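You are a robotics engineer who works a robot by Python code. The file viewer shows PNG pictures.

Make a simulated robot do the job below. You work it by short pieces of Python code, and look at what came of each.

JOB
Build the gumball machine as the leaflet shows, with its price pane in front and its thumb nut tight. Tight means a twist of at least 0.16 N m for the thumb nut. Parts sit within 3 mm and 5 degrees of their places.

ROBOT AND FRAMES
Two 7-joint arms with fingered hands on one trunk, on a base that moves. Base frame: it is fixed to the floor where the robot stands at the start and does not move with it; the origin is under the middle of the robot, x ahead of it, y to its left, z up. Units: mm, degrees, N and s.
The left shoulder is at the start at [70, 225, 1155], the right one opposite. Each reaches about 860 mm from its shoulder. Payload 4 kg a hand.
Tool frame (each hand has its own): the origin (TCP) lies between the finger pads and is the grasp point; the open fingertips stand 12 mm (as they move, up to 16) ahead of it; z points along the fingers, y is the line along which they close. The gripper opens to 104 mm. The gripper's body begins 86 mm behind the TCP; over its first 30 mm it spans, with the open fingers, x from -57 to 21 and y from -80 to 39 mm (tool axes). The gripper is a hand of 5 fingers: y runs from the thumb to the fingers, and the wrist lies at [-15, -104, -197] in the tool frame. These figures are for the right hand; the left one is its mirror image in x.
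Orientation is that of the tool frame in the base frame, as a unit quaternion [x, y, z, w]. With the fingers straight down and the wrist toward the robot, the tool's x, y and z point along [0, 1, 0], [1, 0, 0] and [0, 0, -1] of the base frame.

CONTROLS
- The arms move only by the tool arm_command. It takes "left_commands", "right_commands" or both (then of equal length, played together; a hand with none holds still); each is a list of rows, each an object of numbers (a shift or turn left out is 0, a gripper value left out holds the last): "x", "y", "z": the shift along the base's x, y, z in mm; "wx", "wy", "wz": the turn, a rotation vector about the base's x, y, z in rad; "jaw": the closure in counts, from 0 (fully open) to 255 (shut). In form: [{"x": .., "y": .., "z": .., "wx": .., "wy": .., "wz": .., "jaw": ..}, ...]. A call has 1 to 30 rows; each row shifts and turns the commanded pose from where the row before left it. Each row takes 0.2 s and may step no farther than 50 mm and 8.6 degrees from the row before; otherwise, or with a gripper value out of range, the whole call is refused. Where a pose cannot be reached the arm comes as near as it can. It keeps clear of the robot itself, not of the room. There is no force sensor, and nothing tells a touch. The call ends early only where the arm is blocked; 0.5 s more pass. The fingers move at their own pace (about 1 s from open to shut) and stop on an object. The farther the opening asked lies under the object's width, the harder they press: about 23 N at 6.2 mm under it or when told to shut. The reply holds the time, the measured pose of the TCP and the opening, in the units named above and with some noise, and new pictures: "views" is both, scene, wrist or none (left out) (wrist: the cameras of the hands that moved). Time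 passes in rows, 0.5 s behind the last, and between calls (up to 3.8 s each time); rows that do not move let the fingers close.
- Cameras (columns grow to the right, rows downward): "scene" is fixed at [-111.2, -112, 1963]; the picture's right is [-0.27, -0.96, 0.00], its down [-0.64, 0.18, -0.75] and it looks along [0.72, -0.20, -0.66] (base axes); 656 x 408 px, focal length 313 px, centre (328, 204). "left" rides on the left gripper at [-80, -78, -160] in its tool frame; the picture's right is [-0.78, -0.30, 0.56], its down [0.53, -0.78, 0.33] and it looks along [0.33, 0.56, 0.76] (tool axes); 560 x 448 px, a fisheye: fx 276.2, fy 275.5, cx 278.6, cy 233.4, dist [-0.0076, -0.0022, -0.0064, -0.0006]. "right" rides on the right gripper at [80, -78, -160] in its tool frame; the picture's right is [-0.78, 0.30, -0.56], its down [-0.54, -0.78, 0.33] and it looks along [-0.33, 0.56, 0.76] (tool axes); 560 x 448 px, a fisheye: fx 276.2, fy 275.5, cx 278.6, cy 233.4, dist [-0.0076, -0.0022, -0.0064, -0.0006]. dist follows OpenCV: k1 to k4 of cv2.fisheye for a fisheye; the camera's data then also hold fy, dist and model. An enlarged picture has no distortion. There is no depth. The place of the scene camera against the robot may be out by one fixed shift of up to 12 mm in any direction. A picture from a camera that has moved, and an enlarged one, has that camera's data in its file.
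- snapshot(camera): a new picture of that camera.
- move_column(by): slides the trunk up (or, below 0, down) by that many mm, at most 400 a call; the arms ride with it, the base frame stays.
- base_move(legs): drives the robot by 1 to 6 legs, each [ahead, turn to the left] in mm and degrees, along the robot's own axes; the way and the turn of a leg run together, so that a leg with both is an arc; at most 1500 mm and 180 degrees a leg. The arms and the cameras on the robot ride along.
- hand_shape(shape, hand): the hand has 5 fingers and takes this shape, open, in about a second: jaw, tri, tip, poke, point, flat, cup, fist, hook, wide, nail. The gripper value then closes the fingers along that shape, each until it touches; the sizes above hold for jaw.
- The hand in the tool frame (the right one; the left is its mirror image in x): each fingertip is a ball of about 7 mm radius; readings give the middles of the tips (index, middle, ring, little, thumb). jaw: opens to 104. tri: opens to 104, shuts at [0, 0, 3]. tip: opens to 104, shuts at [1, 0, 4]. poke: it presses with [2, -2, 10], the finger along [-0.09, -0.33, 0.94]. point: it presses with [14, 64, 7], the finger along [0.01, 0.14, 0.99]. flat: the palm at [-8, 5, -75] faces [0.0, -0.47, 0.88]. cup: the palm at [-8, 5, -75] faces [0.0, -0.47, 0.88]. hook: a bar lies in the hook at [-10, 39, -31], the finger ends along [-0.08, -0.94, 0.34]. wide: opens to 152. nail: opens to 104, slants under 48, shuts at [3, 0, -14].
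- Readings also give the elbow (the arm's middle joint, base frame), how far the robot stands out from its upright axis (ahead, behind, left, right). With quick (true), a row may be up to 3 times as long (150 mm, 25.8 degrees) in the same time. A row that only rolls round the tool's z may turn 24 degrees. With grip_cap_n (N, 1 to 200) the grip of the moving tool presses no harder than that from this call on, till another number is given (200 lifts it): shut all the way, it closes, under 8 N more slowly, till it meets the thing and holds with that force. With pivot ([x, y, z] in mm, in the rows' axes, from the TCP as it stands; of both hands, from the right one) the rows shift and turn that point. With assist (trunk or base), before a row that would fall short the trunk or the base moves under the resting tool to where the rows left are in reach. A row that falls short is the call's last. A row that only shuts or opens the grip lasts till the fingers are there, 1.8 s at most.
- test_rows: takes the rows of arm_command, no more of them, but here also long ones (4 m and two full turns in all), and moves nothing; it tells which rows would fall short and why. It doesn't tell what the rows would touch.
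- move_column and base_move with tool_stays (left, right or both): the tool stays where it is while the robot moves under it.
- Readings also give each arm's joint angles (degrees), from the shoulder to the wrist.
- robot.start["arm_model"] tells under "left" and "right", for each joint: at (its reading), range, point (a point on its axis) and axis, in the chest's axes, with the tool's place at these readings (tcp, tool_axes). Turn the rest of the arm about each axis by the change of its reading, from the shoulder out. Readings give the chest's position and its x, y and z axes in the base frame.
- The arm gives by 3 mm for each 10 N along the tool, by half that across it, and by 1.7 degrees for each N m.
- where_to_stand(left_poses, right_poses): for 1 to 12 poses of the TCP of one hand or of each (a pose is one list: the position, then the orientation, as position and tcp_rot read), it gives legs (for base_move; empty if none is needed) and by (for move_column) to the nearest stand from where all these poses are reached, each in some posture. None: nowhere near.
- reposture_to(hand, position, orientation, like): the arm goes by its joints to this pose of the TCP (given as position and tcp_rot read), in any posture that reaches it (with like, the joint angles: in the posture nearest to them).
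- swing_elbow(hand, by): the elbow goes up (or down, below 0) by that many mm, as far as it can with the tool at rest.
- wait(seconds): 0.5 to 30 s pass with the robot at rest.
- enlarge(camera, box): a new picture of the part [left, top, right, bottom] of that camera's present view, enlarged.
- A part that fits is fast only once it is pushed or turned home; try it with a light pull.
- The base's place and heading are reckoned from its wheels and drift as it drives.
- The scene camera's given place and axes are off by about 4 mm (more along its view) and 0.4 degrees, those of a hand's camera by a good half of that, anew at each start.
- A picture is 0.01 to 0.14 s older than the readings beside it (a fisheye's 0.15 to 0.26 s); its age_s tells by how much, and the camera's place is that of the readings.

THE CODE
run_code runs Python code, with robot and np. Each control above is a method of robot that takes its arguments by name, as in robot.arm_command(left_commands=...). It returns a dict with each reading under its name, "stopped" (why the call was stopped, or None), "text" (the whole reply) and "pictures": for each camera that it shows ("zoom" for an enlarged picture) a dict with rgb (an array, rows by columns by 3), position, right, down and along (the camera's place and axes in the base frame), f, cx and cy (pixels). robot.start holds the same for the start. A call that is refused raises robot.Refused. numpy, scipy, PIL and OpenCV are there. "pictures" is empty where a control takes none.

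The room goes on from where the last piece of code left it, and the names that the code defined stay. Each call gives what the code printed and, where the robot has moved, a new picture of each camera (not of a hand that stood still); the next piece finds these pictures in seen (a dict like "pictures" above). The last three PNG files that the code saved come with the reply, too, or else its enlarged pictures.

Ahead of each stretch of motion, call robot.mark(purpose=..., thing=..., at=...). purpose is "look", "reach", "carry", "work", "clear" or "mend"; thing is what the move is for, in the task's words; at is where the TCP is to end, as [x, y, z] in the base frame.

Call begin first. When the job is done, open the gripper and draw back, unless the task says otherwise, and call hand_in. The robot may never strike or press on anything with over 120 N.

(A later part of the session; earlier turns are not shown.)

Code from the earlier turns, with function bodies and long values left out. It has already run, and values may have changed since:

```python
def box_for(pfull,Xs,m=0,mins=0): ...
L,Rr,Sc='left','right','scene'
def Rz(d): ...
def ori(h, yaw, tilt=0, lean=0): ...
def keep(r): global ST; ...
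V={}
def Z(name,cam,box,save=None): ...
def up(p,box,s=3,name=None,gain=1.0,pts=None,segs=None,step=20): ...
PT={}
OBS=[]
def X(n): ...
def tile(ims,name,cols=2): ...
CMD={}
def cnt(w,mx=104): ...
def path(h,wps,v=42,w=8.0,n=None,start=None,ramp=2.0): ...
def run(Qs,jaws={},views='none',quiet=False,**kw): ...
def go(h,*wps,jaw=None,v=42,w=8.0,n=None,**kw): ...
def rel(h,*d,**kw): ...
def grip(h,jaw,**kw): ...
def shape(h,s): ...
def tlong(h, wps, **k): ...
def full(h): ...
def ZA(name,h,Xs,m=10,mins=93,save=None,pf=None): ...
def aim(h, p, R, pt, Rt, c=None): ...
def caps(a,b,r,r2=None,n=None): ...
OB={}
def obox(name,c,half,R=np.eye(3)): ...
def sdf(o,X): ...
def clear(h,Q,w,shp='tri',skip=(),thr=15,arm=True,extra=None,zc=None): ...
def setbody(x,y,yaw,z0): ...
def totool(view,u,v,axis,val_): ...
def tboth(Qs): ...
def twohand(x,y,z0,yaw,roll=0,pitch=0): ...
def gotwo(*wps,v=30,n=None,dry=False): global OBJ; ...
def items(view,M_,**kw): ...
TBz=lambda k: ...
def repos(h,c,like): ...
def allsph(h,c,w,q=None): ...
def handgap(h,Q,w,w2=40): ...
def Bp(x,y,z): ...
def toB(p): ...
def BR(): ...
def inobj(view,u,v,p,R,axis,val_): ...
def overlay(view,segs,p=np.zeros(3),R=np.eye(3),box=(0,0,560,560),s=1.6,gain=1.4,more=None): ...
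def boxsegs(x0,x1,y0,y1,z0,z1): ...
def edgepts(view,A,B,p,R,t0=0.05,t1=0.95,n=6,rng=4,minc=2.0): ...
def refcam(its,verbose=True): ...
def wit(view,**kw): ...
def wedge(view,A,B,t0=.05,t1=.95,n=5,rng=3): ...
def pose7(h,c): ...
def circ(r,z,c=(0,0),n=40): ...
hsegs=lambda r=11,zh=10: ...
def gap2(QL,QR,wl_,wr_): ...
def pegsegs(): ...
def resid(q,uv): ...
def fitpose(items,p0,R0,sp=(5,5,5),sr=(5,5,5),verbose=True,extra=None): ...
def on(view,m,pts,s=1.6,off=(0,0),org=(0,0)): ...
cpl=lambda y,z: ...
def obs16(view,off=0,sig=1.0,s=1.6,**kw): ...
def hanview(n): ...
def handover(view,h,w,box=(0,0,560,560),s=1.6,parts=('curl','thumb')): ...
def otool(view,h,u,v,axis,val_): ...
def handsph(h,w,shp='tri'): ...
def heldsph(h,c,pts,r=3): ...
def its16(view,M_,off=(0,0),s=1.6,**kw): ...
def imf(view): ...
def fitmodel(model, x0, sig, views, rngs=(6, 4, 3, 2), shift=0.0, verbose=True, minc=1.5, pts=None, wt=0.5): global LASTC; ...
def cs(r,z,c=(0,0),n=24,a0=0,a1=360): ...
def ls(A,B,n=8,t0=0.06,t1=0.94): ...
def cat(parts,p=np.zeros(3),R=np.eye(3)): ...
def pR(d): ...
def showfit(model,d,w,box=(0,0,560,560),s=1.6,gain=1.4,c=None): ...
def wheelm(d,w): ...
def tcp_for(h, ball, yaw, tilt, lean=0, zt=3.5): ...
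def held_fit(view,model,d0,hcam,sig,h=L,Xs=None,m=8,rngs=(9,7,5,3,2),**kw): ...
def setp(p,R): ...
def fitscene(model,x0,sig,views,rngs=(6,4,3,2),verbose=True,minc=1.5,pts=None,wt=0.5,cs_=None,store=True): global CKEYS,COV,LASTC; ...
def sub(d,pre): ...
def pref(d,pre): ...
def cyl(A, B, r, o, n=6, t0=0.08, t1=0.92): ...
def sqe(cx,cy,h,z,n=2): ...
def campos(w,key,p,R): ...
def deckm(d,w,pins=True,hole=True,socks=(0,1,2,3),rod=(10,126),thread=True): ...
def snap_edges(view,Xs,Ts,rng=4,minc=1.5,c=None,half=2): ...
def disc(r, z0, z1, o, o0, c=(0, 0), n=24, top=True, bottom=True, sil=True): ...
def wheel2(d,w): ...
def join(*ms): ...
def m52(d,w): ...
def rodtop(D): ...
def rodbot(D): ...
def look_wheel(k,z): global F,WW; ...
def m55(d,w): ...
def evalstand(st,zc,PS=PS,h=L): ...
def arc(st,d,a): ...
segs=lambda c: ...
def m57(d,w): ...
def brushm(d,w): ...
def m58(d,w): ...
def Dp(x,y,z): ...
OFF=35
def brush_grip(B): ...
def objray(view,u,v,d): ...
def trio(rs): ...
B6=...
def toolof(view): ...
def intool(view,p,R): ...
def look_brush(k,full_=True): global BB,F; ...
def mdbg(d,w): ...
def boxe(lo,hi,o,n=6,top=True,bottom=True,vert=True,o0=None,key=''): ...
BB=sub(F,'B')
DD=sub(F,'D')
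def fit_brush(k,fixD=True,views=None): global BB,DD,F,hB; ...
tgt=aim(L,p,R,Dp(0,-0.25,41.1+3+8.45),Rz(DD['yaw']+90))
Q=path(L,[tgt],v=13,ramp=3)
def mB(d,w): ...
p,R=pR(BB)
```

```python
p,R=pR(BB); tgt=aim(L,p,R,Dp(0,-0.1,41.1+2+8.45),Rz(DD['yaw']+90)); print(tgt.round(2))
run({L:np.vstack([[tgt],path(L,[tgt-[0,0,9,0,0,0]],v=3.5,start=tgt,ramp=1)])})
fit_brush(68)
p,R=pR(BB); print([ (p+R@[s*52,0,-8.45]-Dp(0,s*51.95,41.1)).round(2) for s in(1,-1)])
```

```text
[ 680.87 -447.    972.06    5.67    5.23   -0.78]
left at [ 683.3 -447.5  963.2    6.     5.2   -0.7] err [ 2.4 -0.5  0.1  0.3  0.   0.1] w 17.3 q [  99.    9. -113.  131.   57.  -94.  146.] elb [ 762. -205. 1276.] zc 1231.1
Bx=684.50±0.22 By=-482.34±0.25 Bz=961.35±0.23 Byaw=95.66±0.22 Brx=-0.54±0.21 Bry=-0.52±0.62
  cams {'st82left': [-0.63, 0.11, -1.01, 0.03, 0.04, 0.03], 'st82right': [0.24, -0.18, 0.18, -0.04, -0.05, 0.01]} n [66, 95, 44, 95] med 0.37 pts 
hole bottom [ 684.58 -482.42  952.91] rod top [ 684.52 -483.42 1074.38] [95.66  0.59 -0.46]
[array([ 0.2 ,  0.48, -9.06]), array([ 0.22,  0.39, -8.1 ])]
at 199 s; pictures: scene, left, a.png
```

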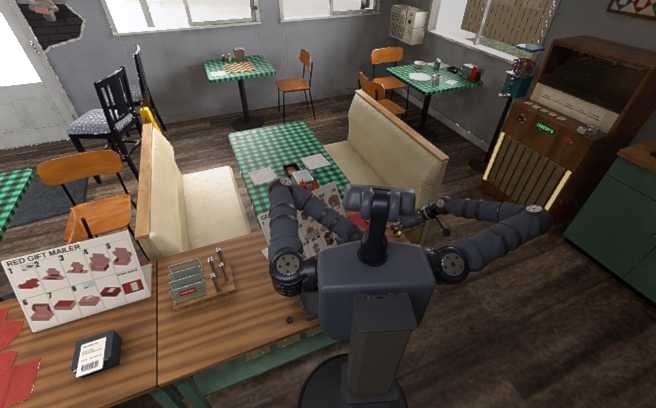

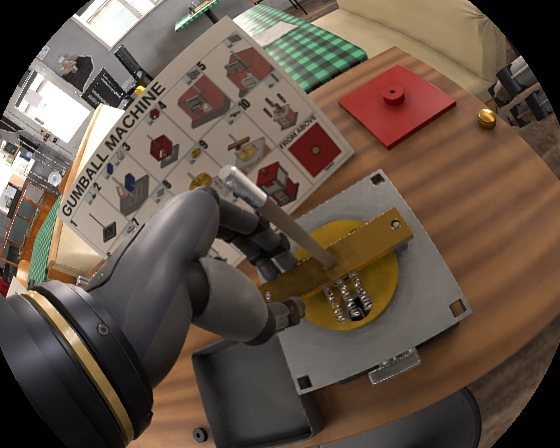

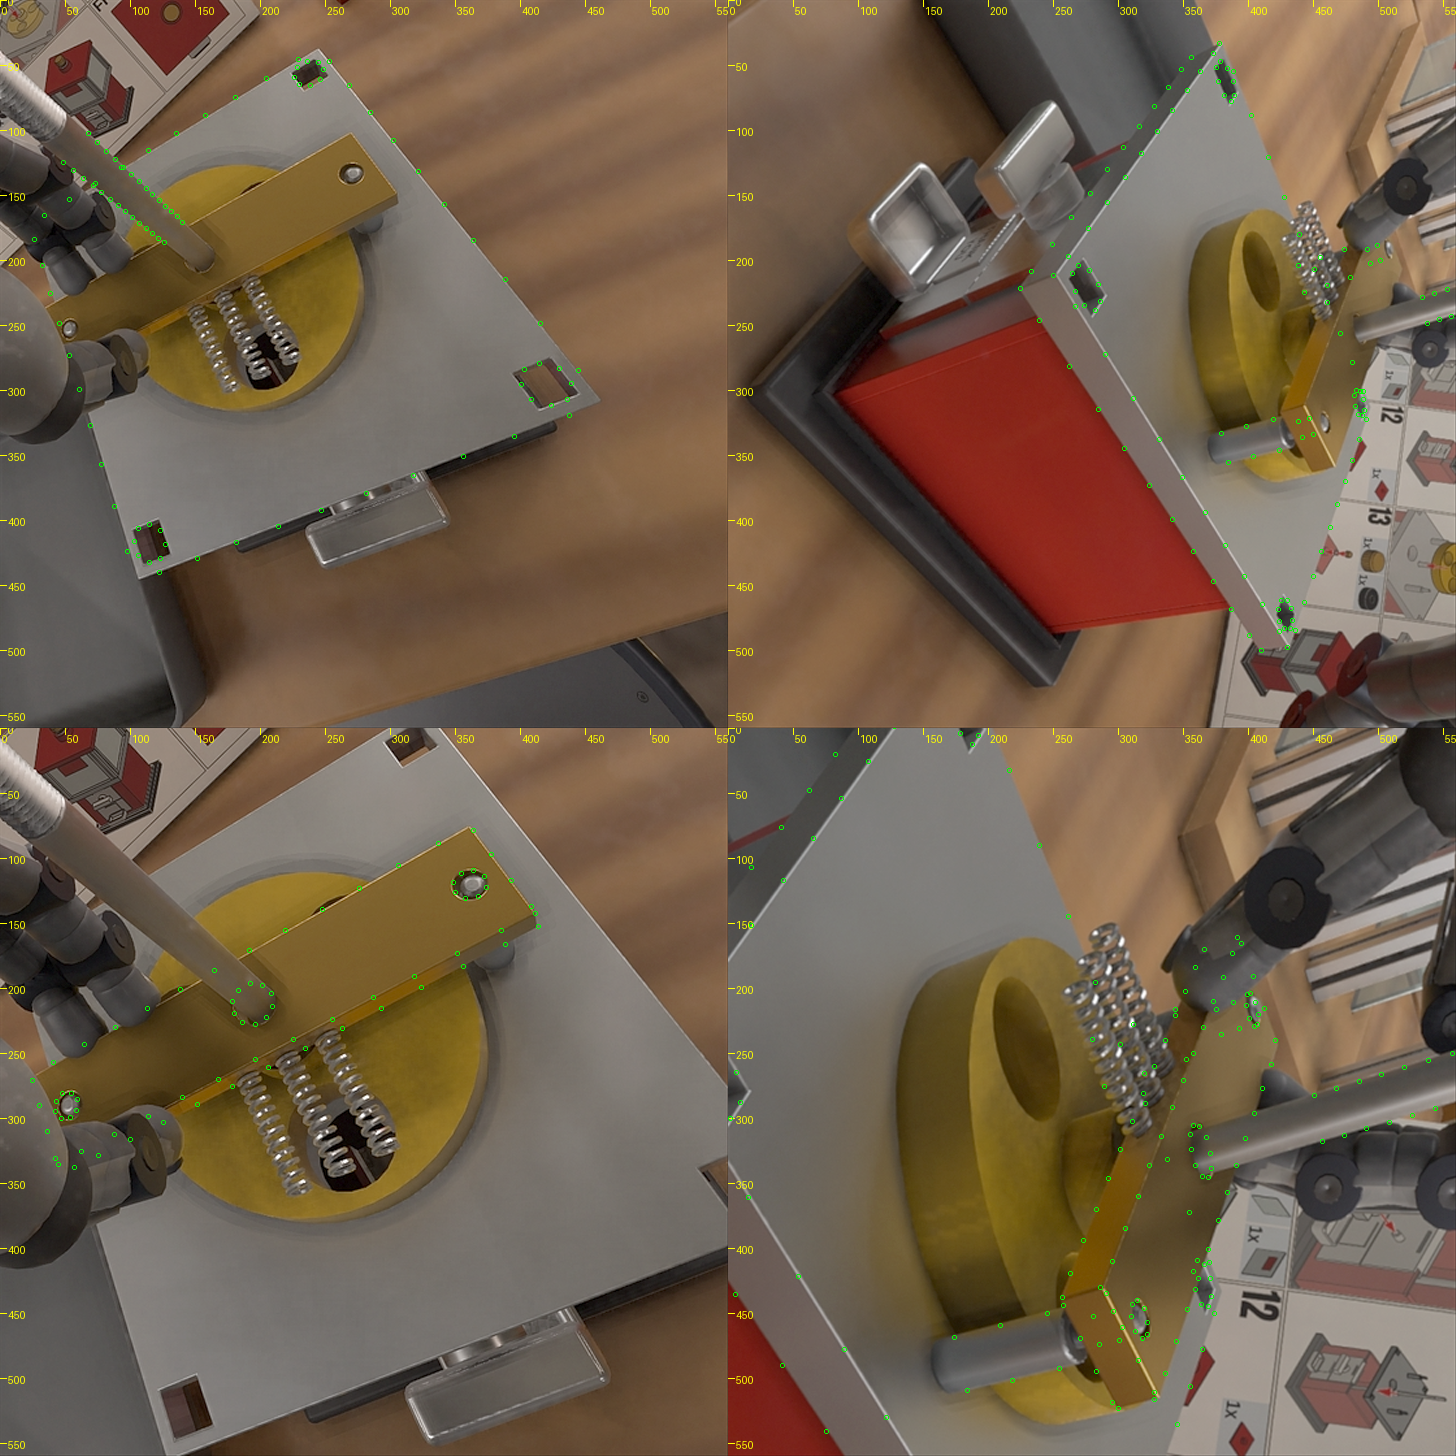

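```python
go(L,CMD[L]+[0,-0.3,-4.3,0,-0.4,0],v=3)
fit_brush(69)
print([o for o in OBS if o[0].startswith('po')]); print({k:X(k).round(1) for k in PT if k.startswith('po') and PT[k]})
print(OB['panes'],OB['rackb'])
tile([up(V['l0rack'],(0,0,560,560),1.6,gain=1.3,step=50),up(V['l59'],(300,248,560,448),3.4,gain=1.4,step=50)],'b.png')
```

```text
left at [ 680.4 -449.5  960.9    5.7    4.8   -0.6] err [-0.5 -2.2  2.1  0.1  0.   0.2] w 17.3 q [  99.    9. -113.  130.   57.  -94.  146.] elb [ 758. -209. 1277.] zc 1231.2
Bx=684.38±0.17 By=-482.51±0.22 Bz=957.80±0.21 Byaw=96.05±0.19 Brx=-0.01±0.18 Bry=-0.44±0.54
  cams {'st83left': [-0.68, -0.11, -0.41, -0.01, 0.12, -0.02], 'st83right': [0.3, -0.16, 0.16, -0.03, -0.04, -0.0]} n [89, 98, 45, 116] med 0.26 pts 
hole bottom [ 684.44 -482.51  949.36] rod top [ 684.52 -483.42 1074.38] [96.05  0.06 -0.44]
[('po0', 'l0rack', 340, 240, 1.5), ('po1', 'l0rack', 273, 153, 1.5), ('po3', 'l0rack', 298, 60, 1.5), ('po0', 'r0door', 449, 341, 1.5), ('po1', 'r0door', 493, 319, 1.5), ('po2', 'r0door', 510, 358, 1.5), ('po3', 'r0door', 543, 338, 1.5), ('po0', 'l8post', 113, 105, 1.5), ('po2', 'l8post', 525, 415, 3), ('po3', 'l24posts', 411, 105, 1.5), ('po1', 'l24posts', 327, 241, 1.5)]
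{'po0': array([755.3, 114.9, 909.5]), 'po1': array([842.6, 123.9, 908.4]), 'po2': array([800.1,  81.2, 910.7]), 'po3': array([891.6,  88.7, 908.8])}
(array([815., 235., 840.]), array([70., 65., 60.]), array([[ 0.99, -0.12,  0.  ],
       [ 0.12,  0.99,  0.  ],
       [ 0.  ,  0.  ,  1.  ]])) (array([815., 185., 790.]), array([ 75., 135.,  10.]), array([[ 0.99, -0.12,  0.  ],
       [ 0.12,  0.99,  0.  ],
       [ 0.  ,  0.  ,  1.  ]]))
at 200 s; pictures: scene, a.png, b.png
```

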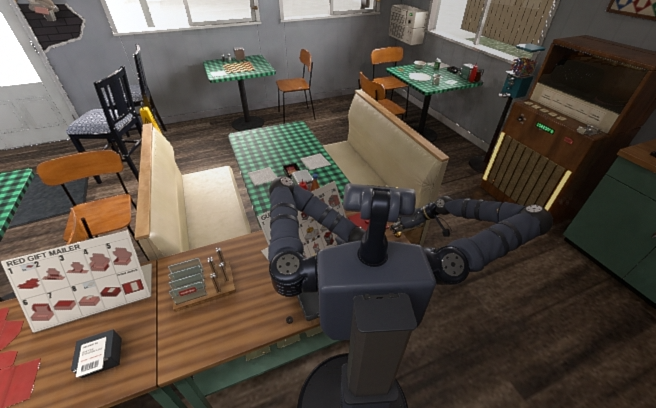

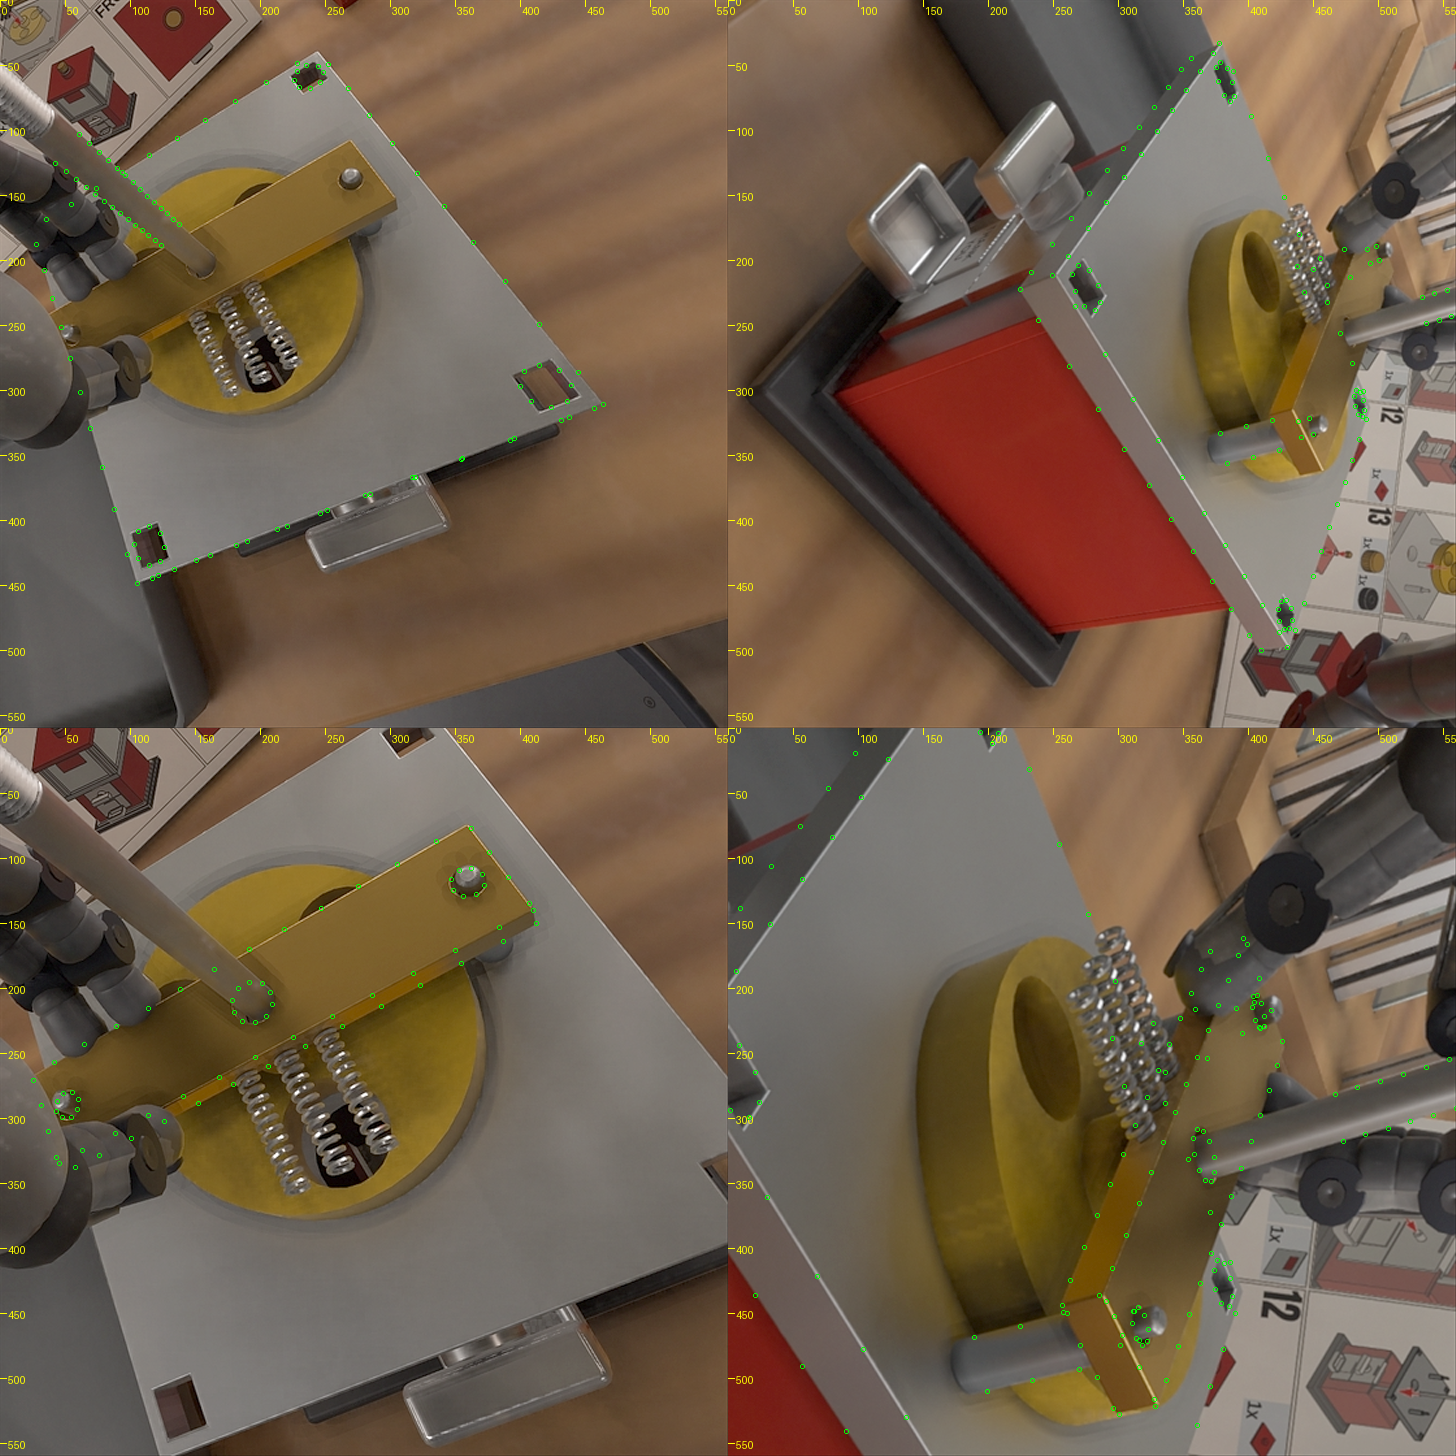

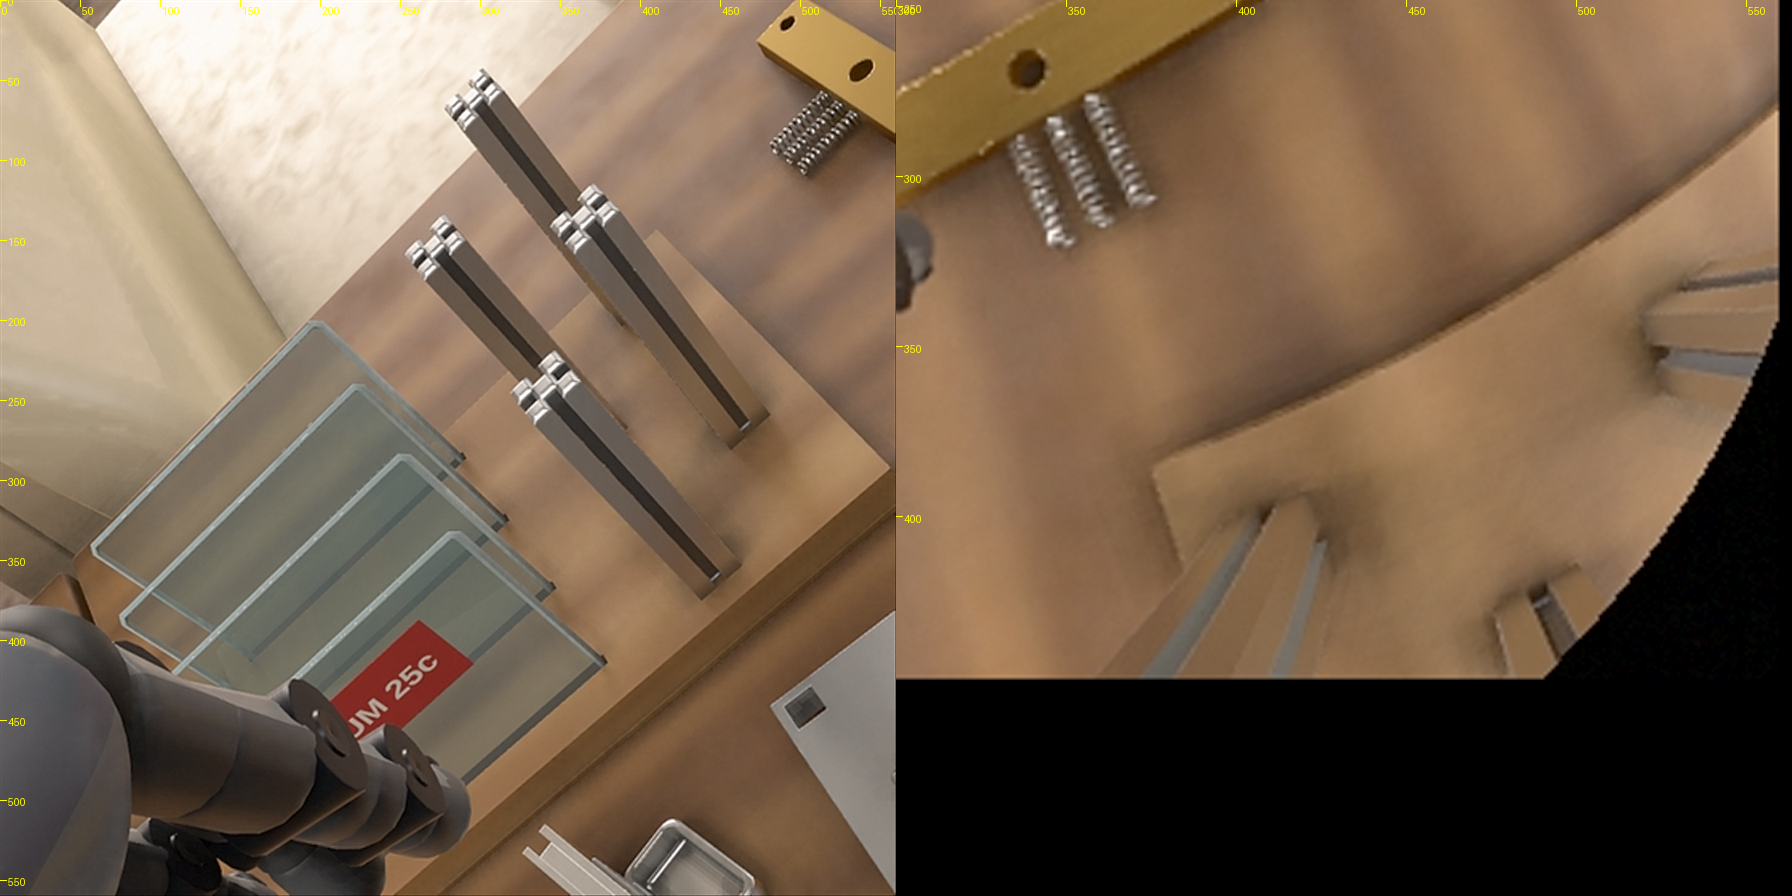

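```python
obox('brush',Dp(0,0,33.3),(12,59,4.3),Rz(DD['yaw'])); obox('springs',Dp(-26,0,32),(14,11,3),Rz(DD['yaw']))
for i in range(4): obox(f'post{i}',np.r_[X(f'po{i}')[:2],855],(9,9,55),Rz(7))
c0=CMD[L].copy()
wp=[c0+[0,2,22,0,0,0],(698,-405,1015,-8,5,0),(775,-255,1030,-42,3,0),(800,-60,1010,-72,0,0),(800,81,972,-83,0,0)]
Q=path(L,wp,v=42,ramp=3); clear(L,Q,38,thr=30); t=tlong(L,wp); print(t)
if 'every row' in t:
    robot.mark(purpose='clear',thing='brush bar',at=(c0[:3]+[0,2,22]).tolist())
    grip(L,cnt(38,102))
    robot.mark(purpose='reach',thing='first post',at=[800,81,900])
    run({L:Q}); shape(L,'tip')
    Z('r70deck',Rr,(150,50,320,220)); V['l70']=full(L)
    ZA('l70post',L,np.array([np.r_[X(f'po{i}')[:2],z] for i in range(4) for z in(800,912)]),m=12)
    tile([up(V[w],(0,0,560,560),1.6,gain=1.3,step=50) for w in('r70deck','l70post')],'a.png')
```

```text
clear: fing/brush 7@0, thumb/brush 8@0, fing/pinL 14@0, palm/rod 16@0, thumb/pinL 17@0, thumb/springs 19@0, fing/wheel 20@0, thumb/wheel 21@0, fing/rod 22@0, thumb/rod 23@0
17 rows: every row is in reach
left at [ 682.5 -449.7  959.1    5.7    4.8   -0.6] err [ 1.6 -2.4  0.3  0.1  0.   0.2] w 38.6 q [  99.    8. -113.  130.   57.  -94.  146.] elb [ 760. -208. 1274.] zc 1231.1
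tips [[-9.2, 26.3, 3.9], [8.7, 27.3, 3.6], [25.5, -7.3, -56.1], [36.6, -8.4, -63.4], [0.1, -27.3, 3.3]] 
left at [801.   79.9 971.7 -83.   -0.2   0.6] err [ 1.  -1.1 -0.3 -0.  -0.2  0.6] w 38.6 q [ 111.   96. -119.   81.  127.  -80.  -91.] elb [ 495.  160. 1214.] zc 1230.3
left tip 98.3 [[-1.3, 57.2, 3.0], [9.0, -3.9, -45.3], [24.8, -6.8, -54.8], [35.7, -7.9, -61.8], [-0.4, -58.9, 1.7]]
at 206 s; pictures: scene, left, a.png
```

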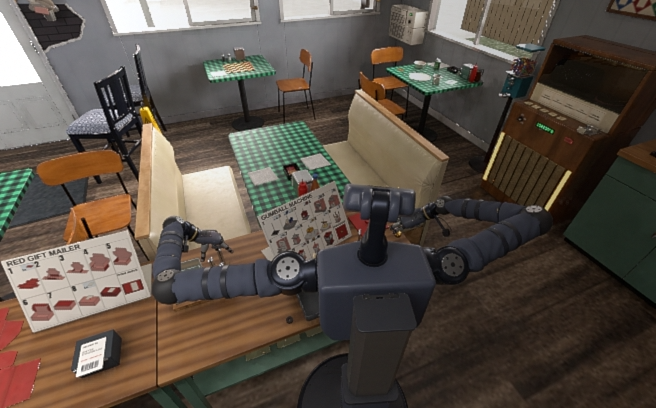

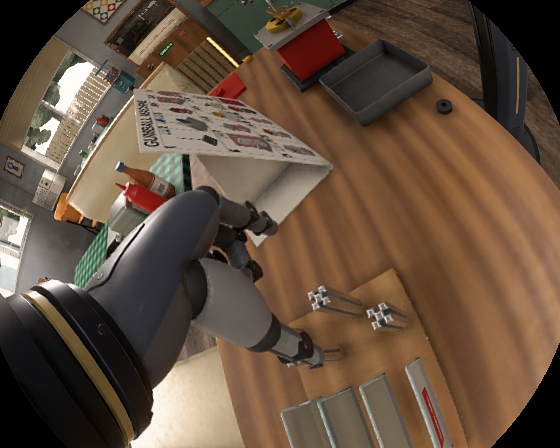

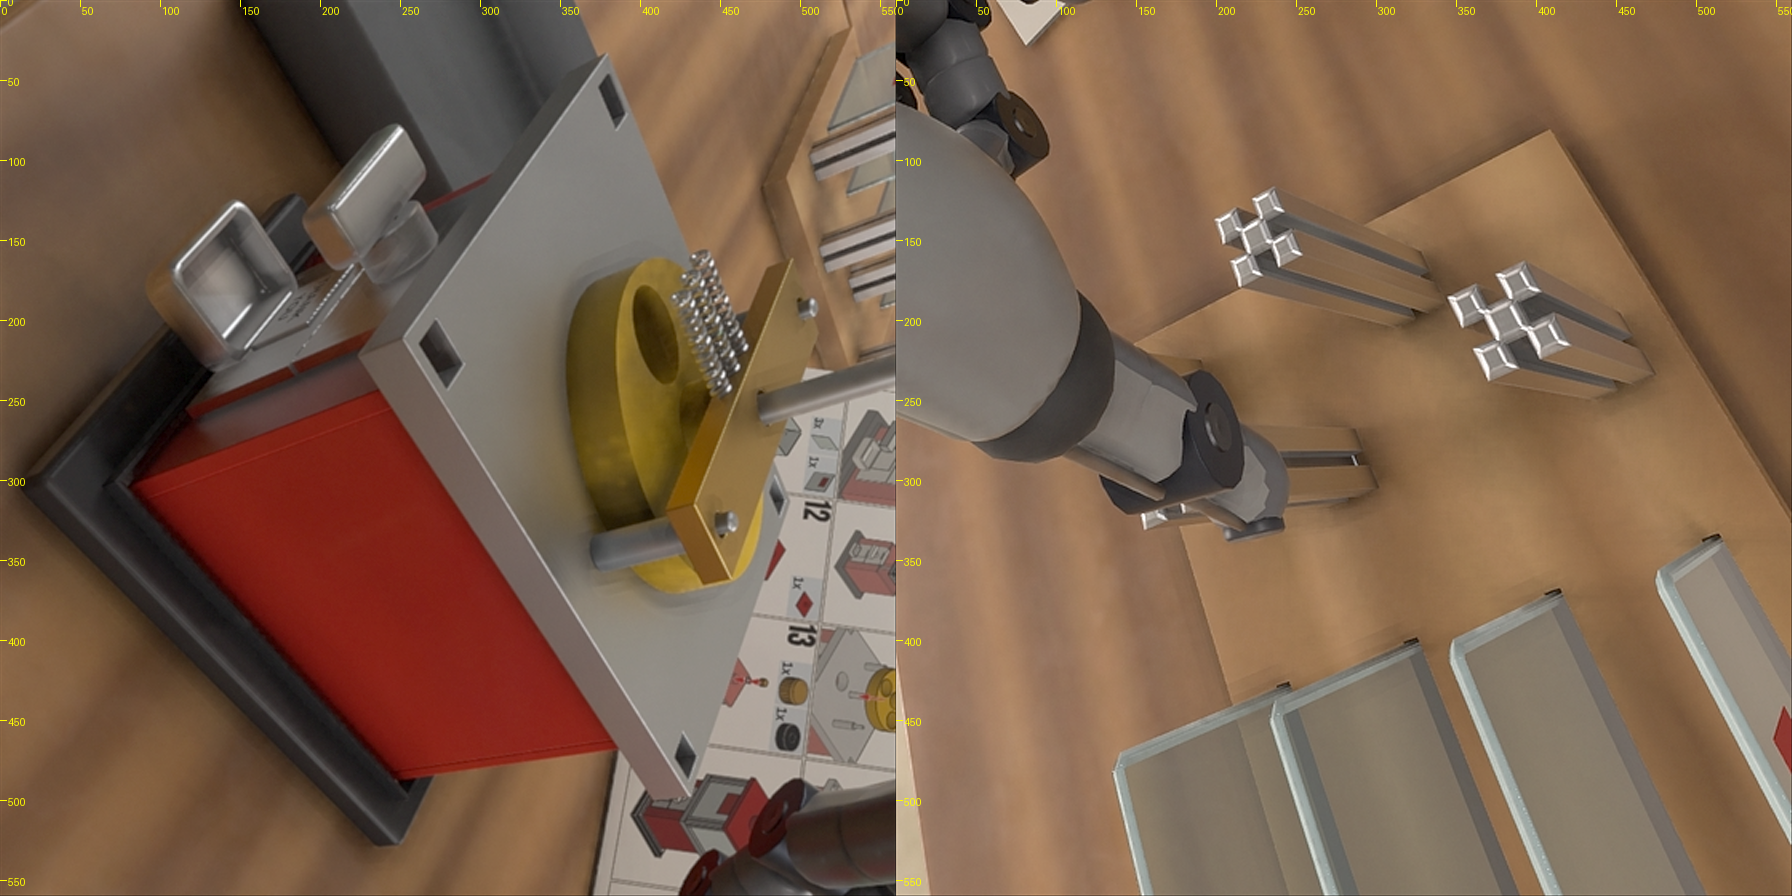

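```python
Z('l70p2',L,(295,255,415,375)); Z('l70pane',L,(270,338,480,448))
def poste(d,w,key,p,R,Lp,top=True,bottom=True,t0=0.1,t1=0.95,n=8):
    o,o0=campos(w,key,p,R); a,g=d['a'],d['g']; parts=[]
    faces=[(ax,s) for ax in(0,1) for s in(1,-1) if s*o0[ax]>12]; corners=set()
    for ax,s in faces:
        for t in(1,-1):
            c=[0,0];c[ax]=s;c[1-ax]=t; corners.add(tuple(c))
            if s*o0[ax]>0.25*abs(o0[1-ax]):
                e=np.zeros(3);e[ax]=s*a;e[1-ax]=t*g; parts.append(ls(e,e-[0,0,Lp],n//2,t0,t1))
                if bottom:
                    e2=e.copy();e2[1-ax]=t*a; parts.append(ls(e-[0,0,Lp],e2-[0,0,Lp],2,0.3,0.7))
    for c in sorted(corners): e=np.array([c[0]*a,c[1]*a,0]); parts.append(ls(e,e-[0,0,Lp],n,t0,t1))
    if top:
        for ax in(0,1):
            for s in(1,-1):
                if (ax,s) in faces: continue
                for t in(1,-1):
                    e=np.zeros(3);e[ax]=s*a;e[1-ax]=t*g;e[2]=-d['ch']; e2=e.copy();e2[1-ax]=t*a; parts.append(ls(e,e2,2,0.3,0.7))
    return cat(parts,p,R)
RV={'l70post':(0,2),'l70p2':(0,2),'l0rack':(0,1,2,3),'l8post':(0,2),'l24posts':(3,)}
def rackpos(d,i): return np.array([d[f'x{i}'],d[f'y{i}'],d['z']])
def mrack(d,w): return join(*[poste(d,w,f'po{i}',rackpos(d,i),Rz(d['yaw']),d['L'],bottom=w!='l24posts') for i in RV[w]])
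R0=dict(z=909.5,yaw=7,a=8.5,g=2.7,L=110,ch=1.2)
for i in range(4): R0[f'x{i}'],R0[f'y{i}']=X(f'po{i}')[:2]
tp=lambda i:(lambda d:rackpos(d,i))
pts=[('l70post',tp(2),(226,148.5)),('l70post',tp(0),(382,200)),('l0rack',tp(0),(340,240)),('l0rack',tp(1),(273,153)),('l0rack',tp(3),(296.5,61)),('l0rack',tp(2),(365,135)),('l8post',tp(0),(113,105)),('l24posts',tp(3),(411,105)),('l24posts',tp(1),(327,241))]
RK=fitscene(mrack,R0,{},[],rngs=(0,),pts=pts,cs_=(1.2,0.3),store=False)
tile([showfit(mrack,RK,w,s=1.3) for w in ['l70p2','l0rack','l8post','l24posts']],'a.png')
```

```text
z=910.04±1.69 yaw=7.00±20.00 a=8.50±20.00 g=2.70±20.00 L=110.00±20.00 ch=1.20±20.00 x0=756.04±0.96 y0=114.73±0.97 x1=841.81±1.39 y1=123.67±1.26 x2=803.84±1.21 y2=80.00±1.09 x3=891.18±1.58 y3=89.38±1.28
  cams {'st86left': [0.72, 0.0, -0.34, 0.01, -0.2, 0.03], 'st-1left': [-0.02, 0.07, -0.07, -0.06, 0.03, 0.1], 'st12left': [0.56, 0.32, -0.71, 0.09, -0.11, 0.02], 'st34left': [-0.16, 0.01, 0.15, 0.03, 0.04, -0.05]} n [] med 0.26 pts [-0.  -0.1  0.2  0.1  0.1  0.   0.4  0.5 -0.4 -0.6 -0.2  0.   0.1  0.1  0.   0.3 -0.1 -0.3]
at 206 s; pictures: a.png
```

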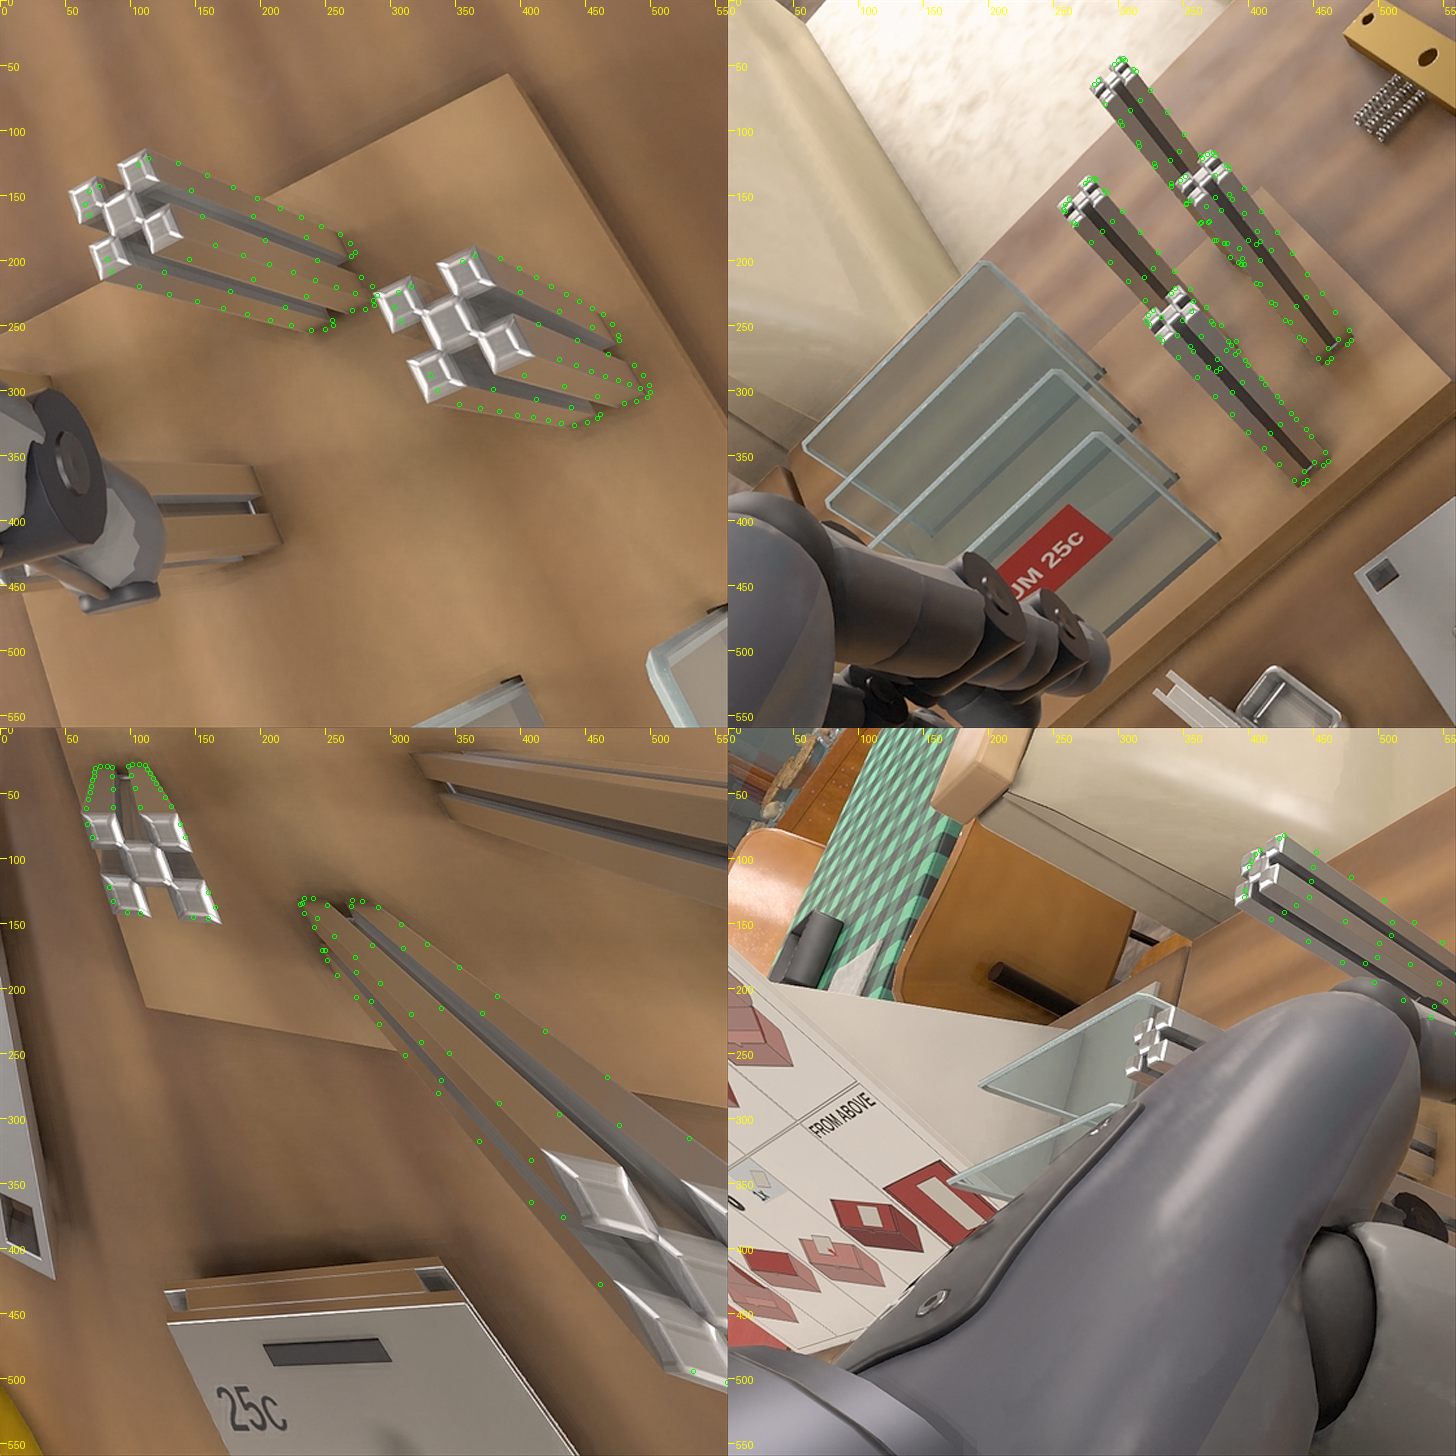

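```python
R1=dict(RK,a=9); R1.update({f'w{i}':0 for i in range(4)})
def mrack(d,w): return join(*[poste(d,w,f'po{i}',rackpos(d,i),Rz(d['yaw']+d[f'w{i}']),d['L'],bottom=w!='l24posts') for i in RV[w]])
RK=fitscene(mrack,R1,dict(a=1,g=1,L=3,ch=.5,yaw=2,z=2,w0=1,w1=1,w2=1,w3=1),['l70p2','l0rack','l8post','l24posts'],rngs=(5,4,3,2),pts=pts,cs_=(1.2,0.3),store=False,minc=1.0)
tile([showfit(mrack,RK,w,s=1.6) for w in ['l70p2','l0rack']],'a.png')
R2=fitscene(mrack,RK,{**{k:0.05 for k in RK},**dict(x0=3,y0=3,x2=3,y2=3,z=1,w0=1,w2=1)},['l70p2'],rngs=(8,6,4,3,2),pts=pts[:2],cs_=(0.01,0.01),store=False,minc=1.0)
```

```text
z=910.12±1.10 yaw=6.06±0.69 a=8.98±0.07 g=2.14±0.10 L=108.67±0.85 ch=1.12±0.31 x0=755.73±0.84 y0=114.95±0.83 x1=841.90±1.23 y1=124.00±1.03 x2=803.50±0.99 y2=80.07±0.91 x3=890.43±1.35 y3=89.77±1.09 w0=0.35±0.71 w1=-0.30±0.96 w2=0.15±0.72 w3=-0.44±0.85
  cams {'st86left': [0.59, -0.2, -0.35, 0.07, -0.32, 0.07], 'st-1left': [-0.15, 0.25, -0.04, -0.07, -0.05, 0.21], 'st12left': [0.88, 0.36, -0.56, 0.01, 0.04, 0.02], 'st34left': [-0.23, 0.04, -0.02, -0.06, 0.03, 0.09]} n [95, 136, 72, 27] med 0.35 pts [-0.5 -0.5 -0.1  0.3 -0.6  0.5 -0.5  0.5 -0.7  0.4 -0.4  0.4 -0.5  0.5 -0.4  3.  -0.2 -0.2]
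z=910.10±0.86 x0=757.69±0.25 y0=114.13±0.20 x2=805.60±0.42 y2=79.18±0.33 w0=0.43±0.58 w2=0.32±0.74
  cams {'st86left': [0.0, -0.0, -0.0, -0.0, -0.0, 0.0]} n [90] med 0.31 pts [-0.4 -0.3 -0.3  0.4]
at 206 s; pictures: a.png
```

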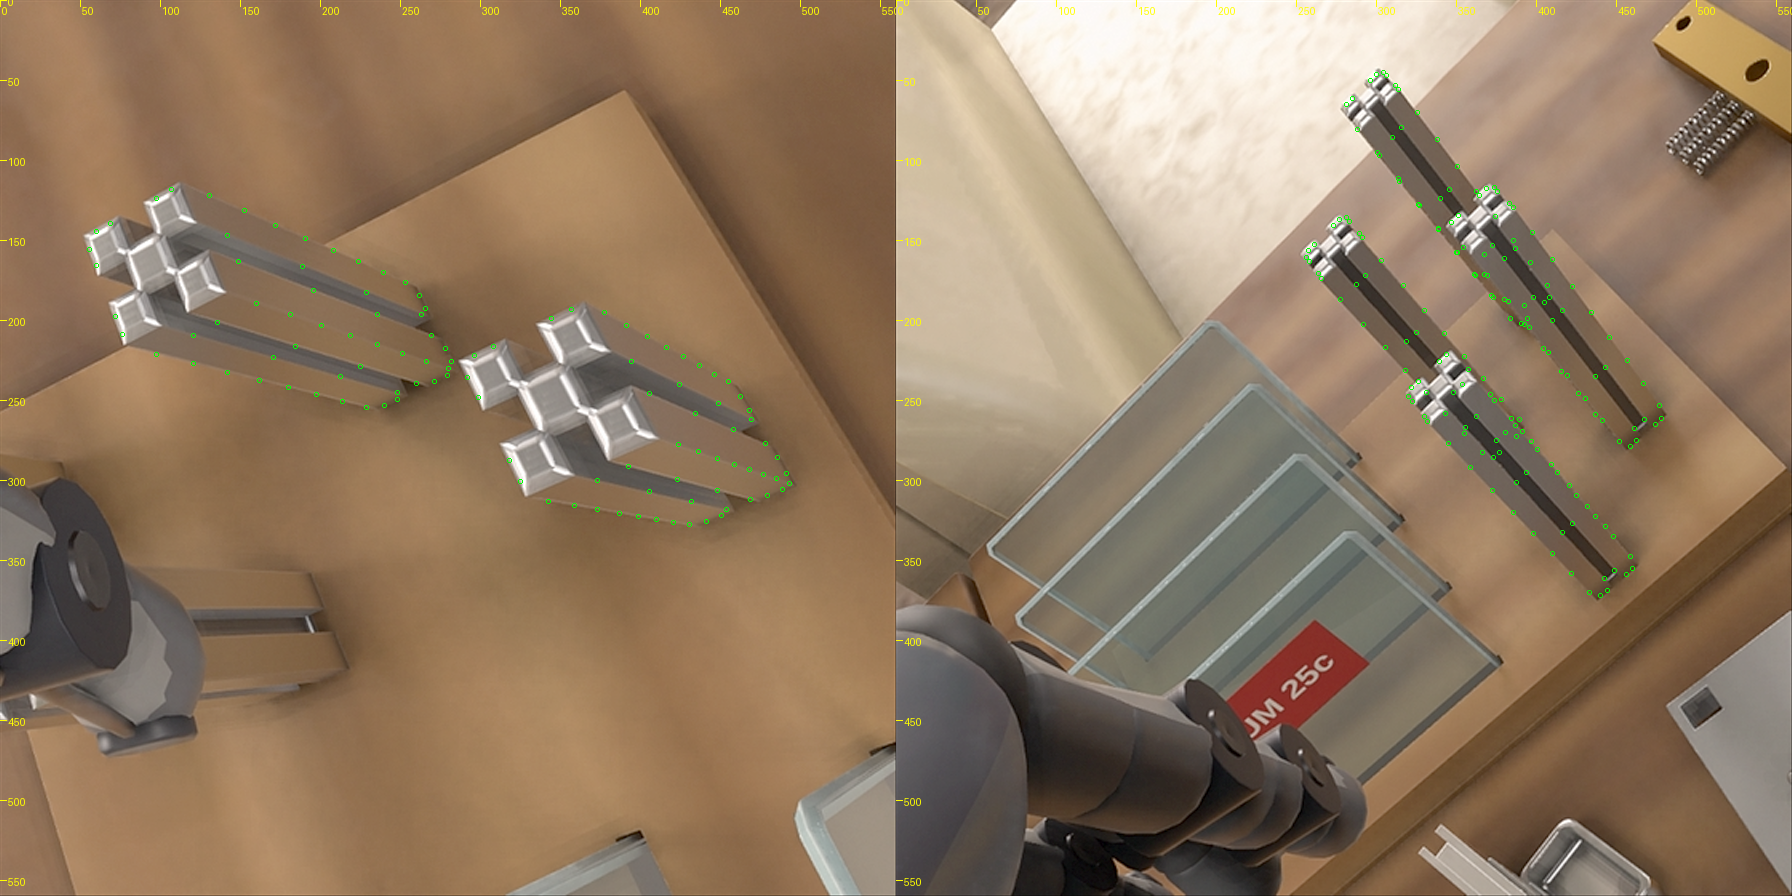

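```python
RK['x0'],RK['y0'],RK['x2'],RK['y2']=R2['x0'],R2['y0'],R2['x2'],R2['y2']
for i in (1,3): RK[f'x{i}']+=2.0; RK[f'y{i}']-=0.85
for i in range(4): obox(f'post{i}',np.r_[rackpos(RK,i)[:2],855.5],(9,9,54.6),Rz(6.2))
def post_grip(p,yaw,depth=15,hy=-90):
    R=ori(L,yaw+hy); return np.r_[np.array(p)-[0,0,depth]-R@[-0.8,0,3.3],yaw+hy,0,0]
GP=post_grip(rackpos(RK,2),6.3); print(GP.round(1))
Q=path(L,[GP+[0,0,45,0,0,0],GP],v=14,ramp=2); print(len(Q)); clear(L,Q,32,shp='tip',thr=20)
robot.mark(purpose='reach',thing='first post',at=GP[:3].tolist())
run({L:Q},{L:cnt(33,102)})
PM=dict(a=8.98,g=2.14,L=108.7,ch=1.1)
def postm(d,w,**k): p,R=pR(d); return poste(d,w,'post',p,R,d['L'],**k)
def rack_look(k,i,P0=None,free_=False):
    p=rackpos(RK,i); w=f'l{k}post'; ZA(w,L,[p,p-[0,0,112]],m=14)
    d=P0 or dict(PM,x=p[0],y=p[1],z=p[2],yaw=6.2,rx=0,ry=0)
    sg={**{k_:0.03 for k_ in d},**dict(x=3,y=3,z=1.0,yaw=1.5,rx=.3,ry=.3),**(dict(rx=2,ry=2,yaw=3) if free_ else {})}
    d=fitscene(postm,d,sg,[w],rngs=(10,7,5,3,2),cs_=(0.01,0.01),minc=1.0,store=False)
    pt,Rt=intool(w,*pR(d)); print('in tool: grip point',(pt+Rt@[0,0,-15]).round(2),'axis',(Rt[:,2]).round(3),'x',Rt[:,0].round(3),'tips',ST['left_fingertips'][0],ST['left_fingertips'][4])
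    showfit(postm,d,w).save('a.png'); return d
P1=rack_look(71,2)
```

```text
[806.4  79.3 898.4 -83.7   0.    0. ]
8
clear: thumb/post2 7@5, fing/post2 7@5, curl/post2 17@7
left at [806.8  79.4 898.4 -83.6  -0.2   0. ] err [ 0.4  0.1 -0.   0.1 -0.2  0. ] w 30.7 q [ 102.   90. -127.   76.  137.  -68. -102.] elb [ 526.  152. 1224.] zc 1230.3
x=805.42±0.46 y=80.03±0.38 z=909.57±0.74 yaw=6.20±0.55 rx=0.07±0.17 ry=-0.13±0.17
  cams {'st87left': [-0.0, -0.0, -0.0, -0.0, 0.0, 0.0]} n [41] med 0.22 pts 
in tool: grip point [-1.9   0.07  3.58] axis [ 0. -0. -1.] x [1.   0.01 0.  ] tips [-0.1, 24.5, 4.4] [0.3, -24.7, 2.9]
at 208 s; pictures: scene, left, a.png
```

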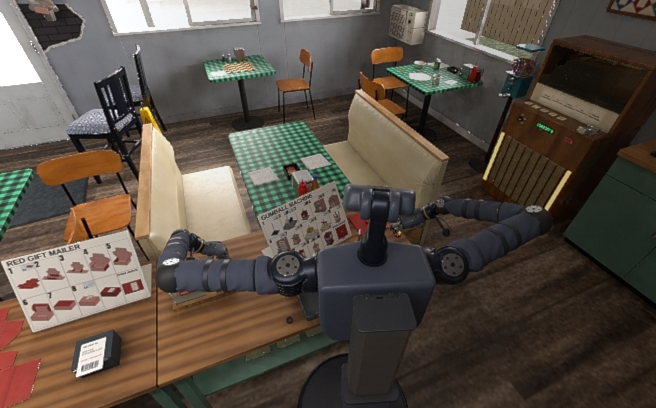

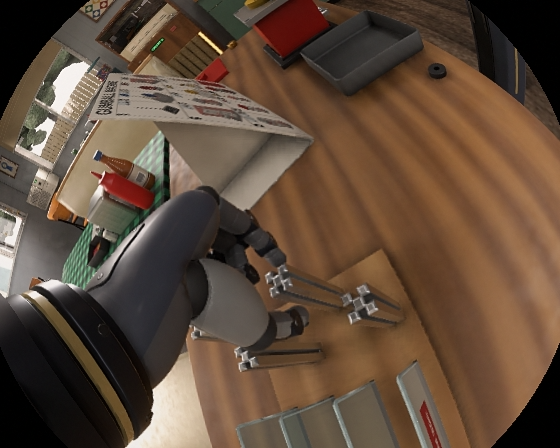

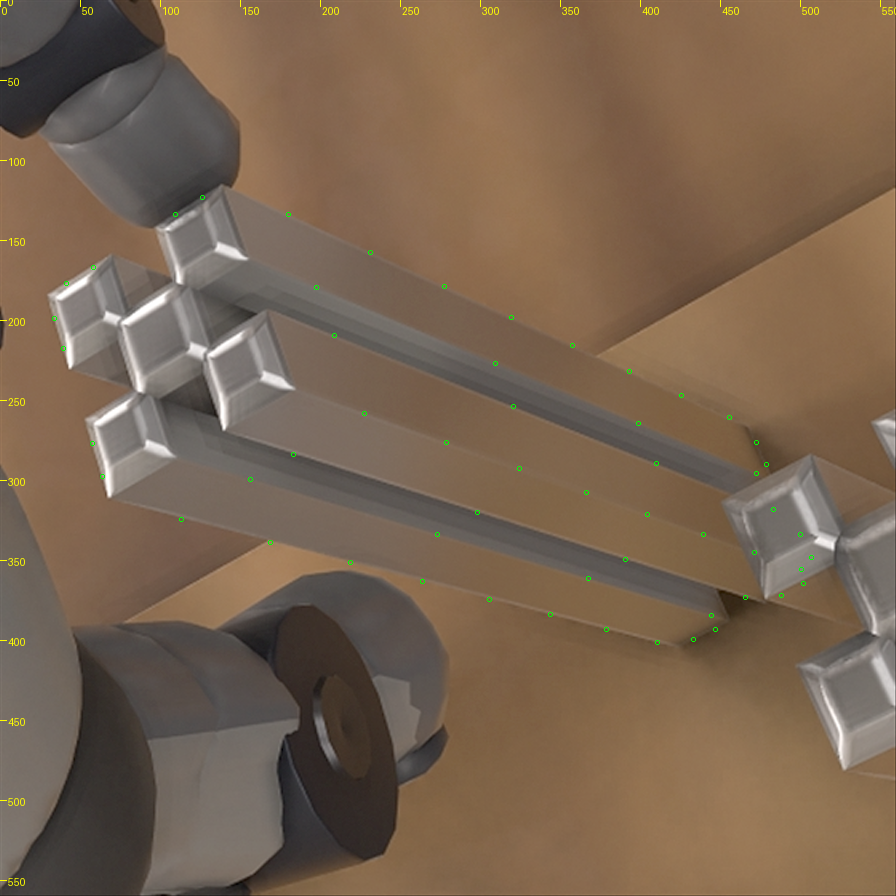

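```python
Z('l71rack',L,(185,250,415,448))
run({L:np.array([CMD[L]+[-1.7,-0.1,0,0,0,0]])},quiet=True)
grip(L,cnt(5,102))
robot.mark(purpose='carry',thing='first post',at=Dp(65.9,-65.9,97).tolist())
rel(L,0,0,26,v=8)
p=rackpos(RK,2)+[0,0,26]; ZA('l72post',L,[p,p-[0,0,130]],m=14); bxP=box_for(full(L),np.array([p,p-[0,0,130]]),14,93)
d=dict(P1,z=P1['z']+26); P2=fitscene(postm,d,{**{k_:0.03 for k_ in d},**dict(x=3,y=3,z=2,yaw=3,rx=3,ry=3,L=1)},['l72post'],rngs=(14,10,7,5,3,2),cs_=(0.01,0.01),minc=1.0,store=False)
tile([showfit(postm,P2,'l72post'),up(V['l72post'],(350,250,560,460),4.2,gain=1.4)],'a.png')
```

```text
left at [806.2  78.6 898.6 -83.6  -0.2   0.1] err [ 1.5 -0.6  0.2  0.1 -0.2  0.1] w 9.0 q [ 102.   90. -127.   76.  136.  -68. -102.] elb [ 522.  154. 1223.] zc 1230.3
tips [[-0.4, 9.1, 3.1], [9.2, -2.1, -53.0], [25.0, -7.2, -59.6], [35.4, -6.7, -65.9], [-0.1, -9.9, 1.3]] 
left at [804.3  78.9 924.4 -83.6  -0.2   0. ] err [-0.4 -0.3 -0.   0.1 -0.2  0. ] w 7.5 q [ 104.   93. -123.   78.  132.  -72.  -98.] elb [ 512.  157. 1220.] zc 1230.3
L=108.77±0.98 x=805.68±0.81 y=79.19±0.61 z=934.51±1.17 yaw=5.75±0.63 rx=1.69±0.29 ry=-1.21±0.34
  cams {'st90left': [-0.0, -0.0, -0.0, -0.0, 0.0, 0.0]} n [38] med 0.39 pts
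at 212 s; pictures: scene, left, a.png
```

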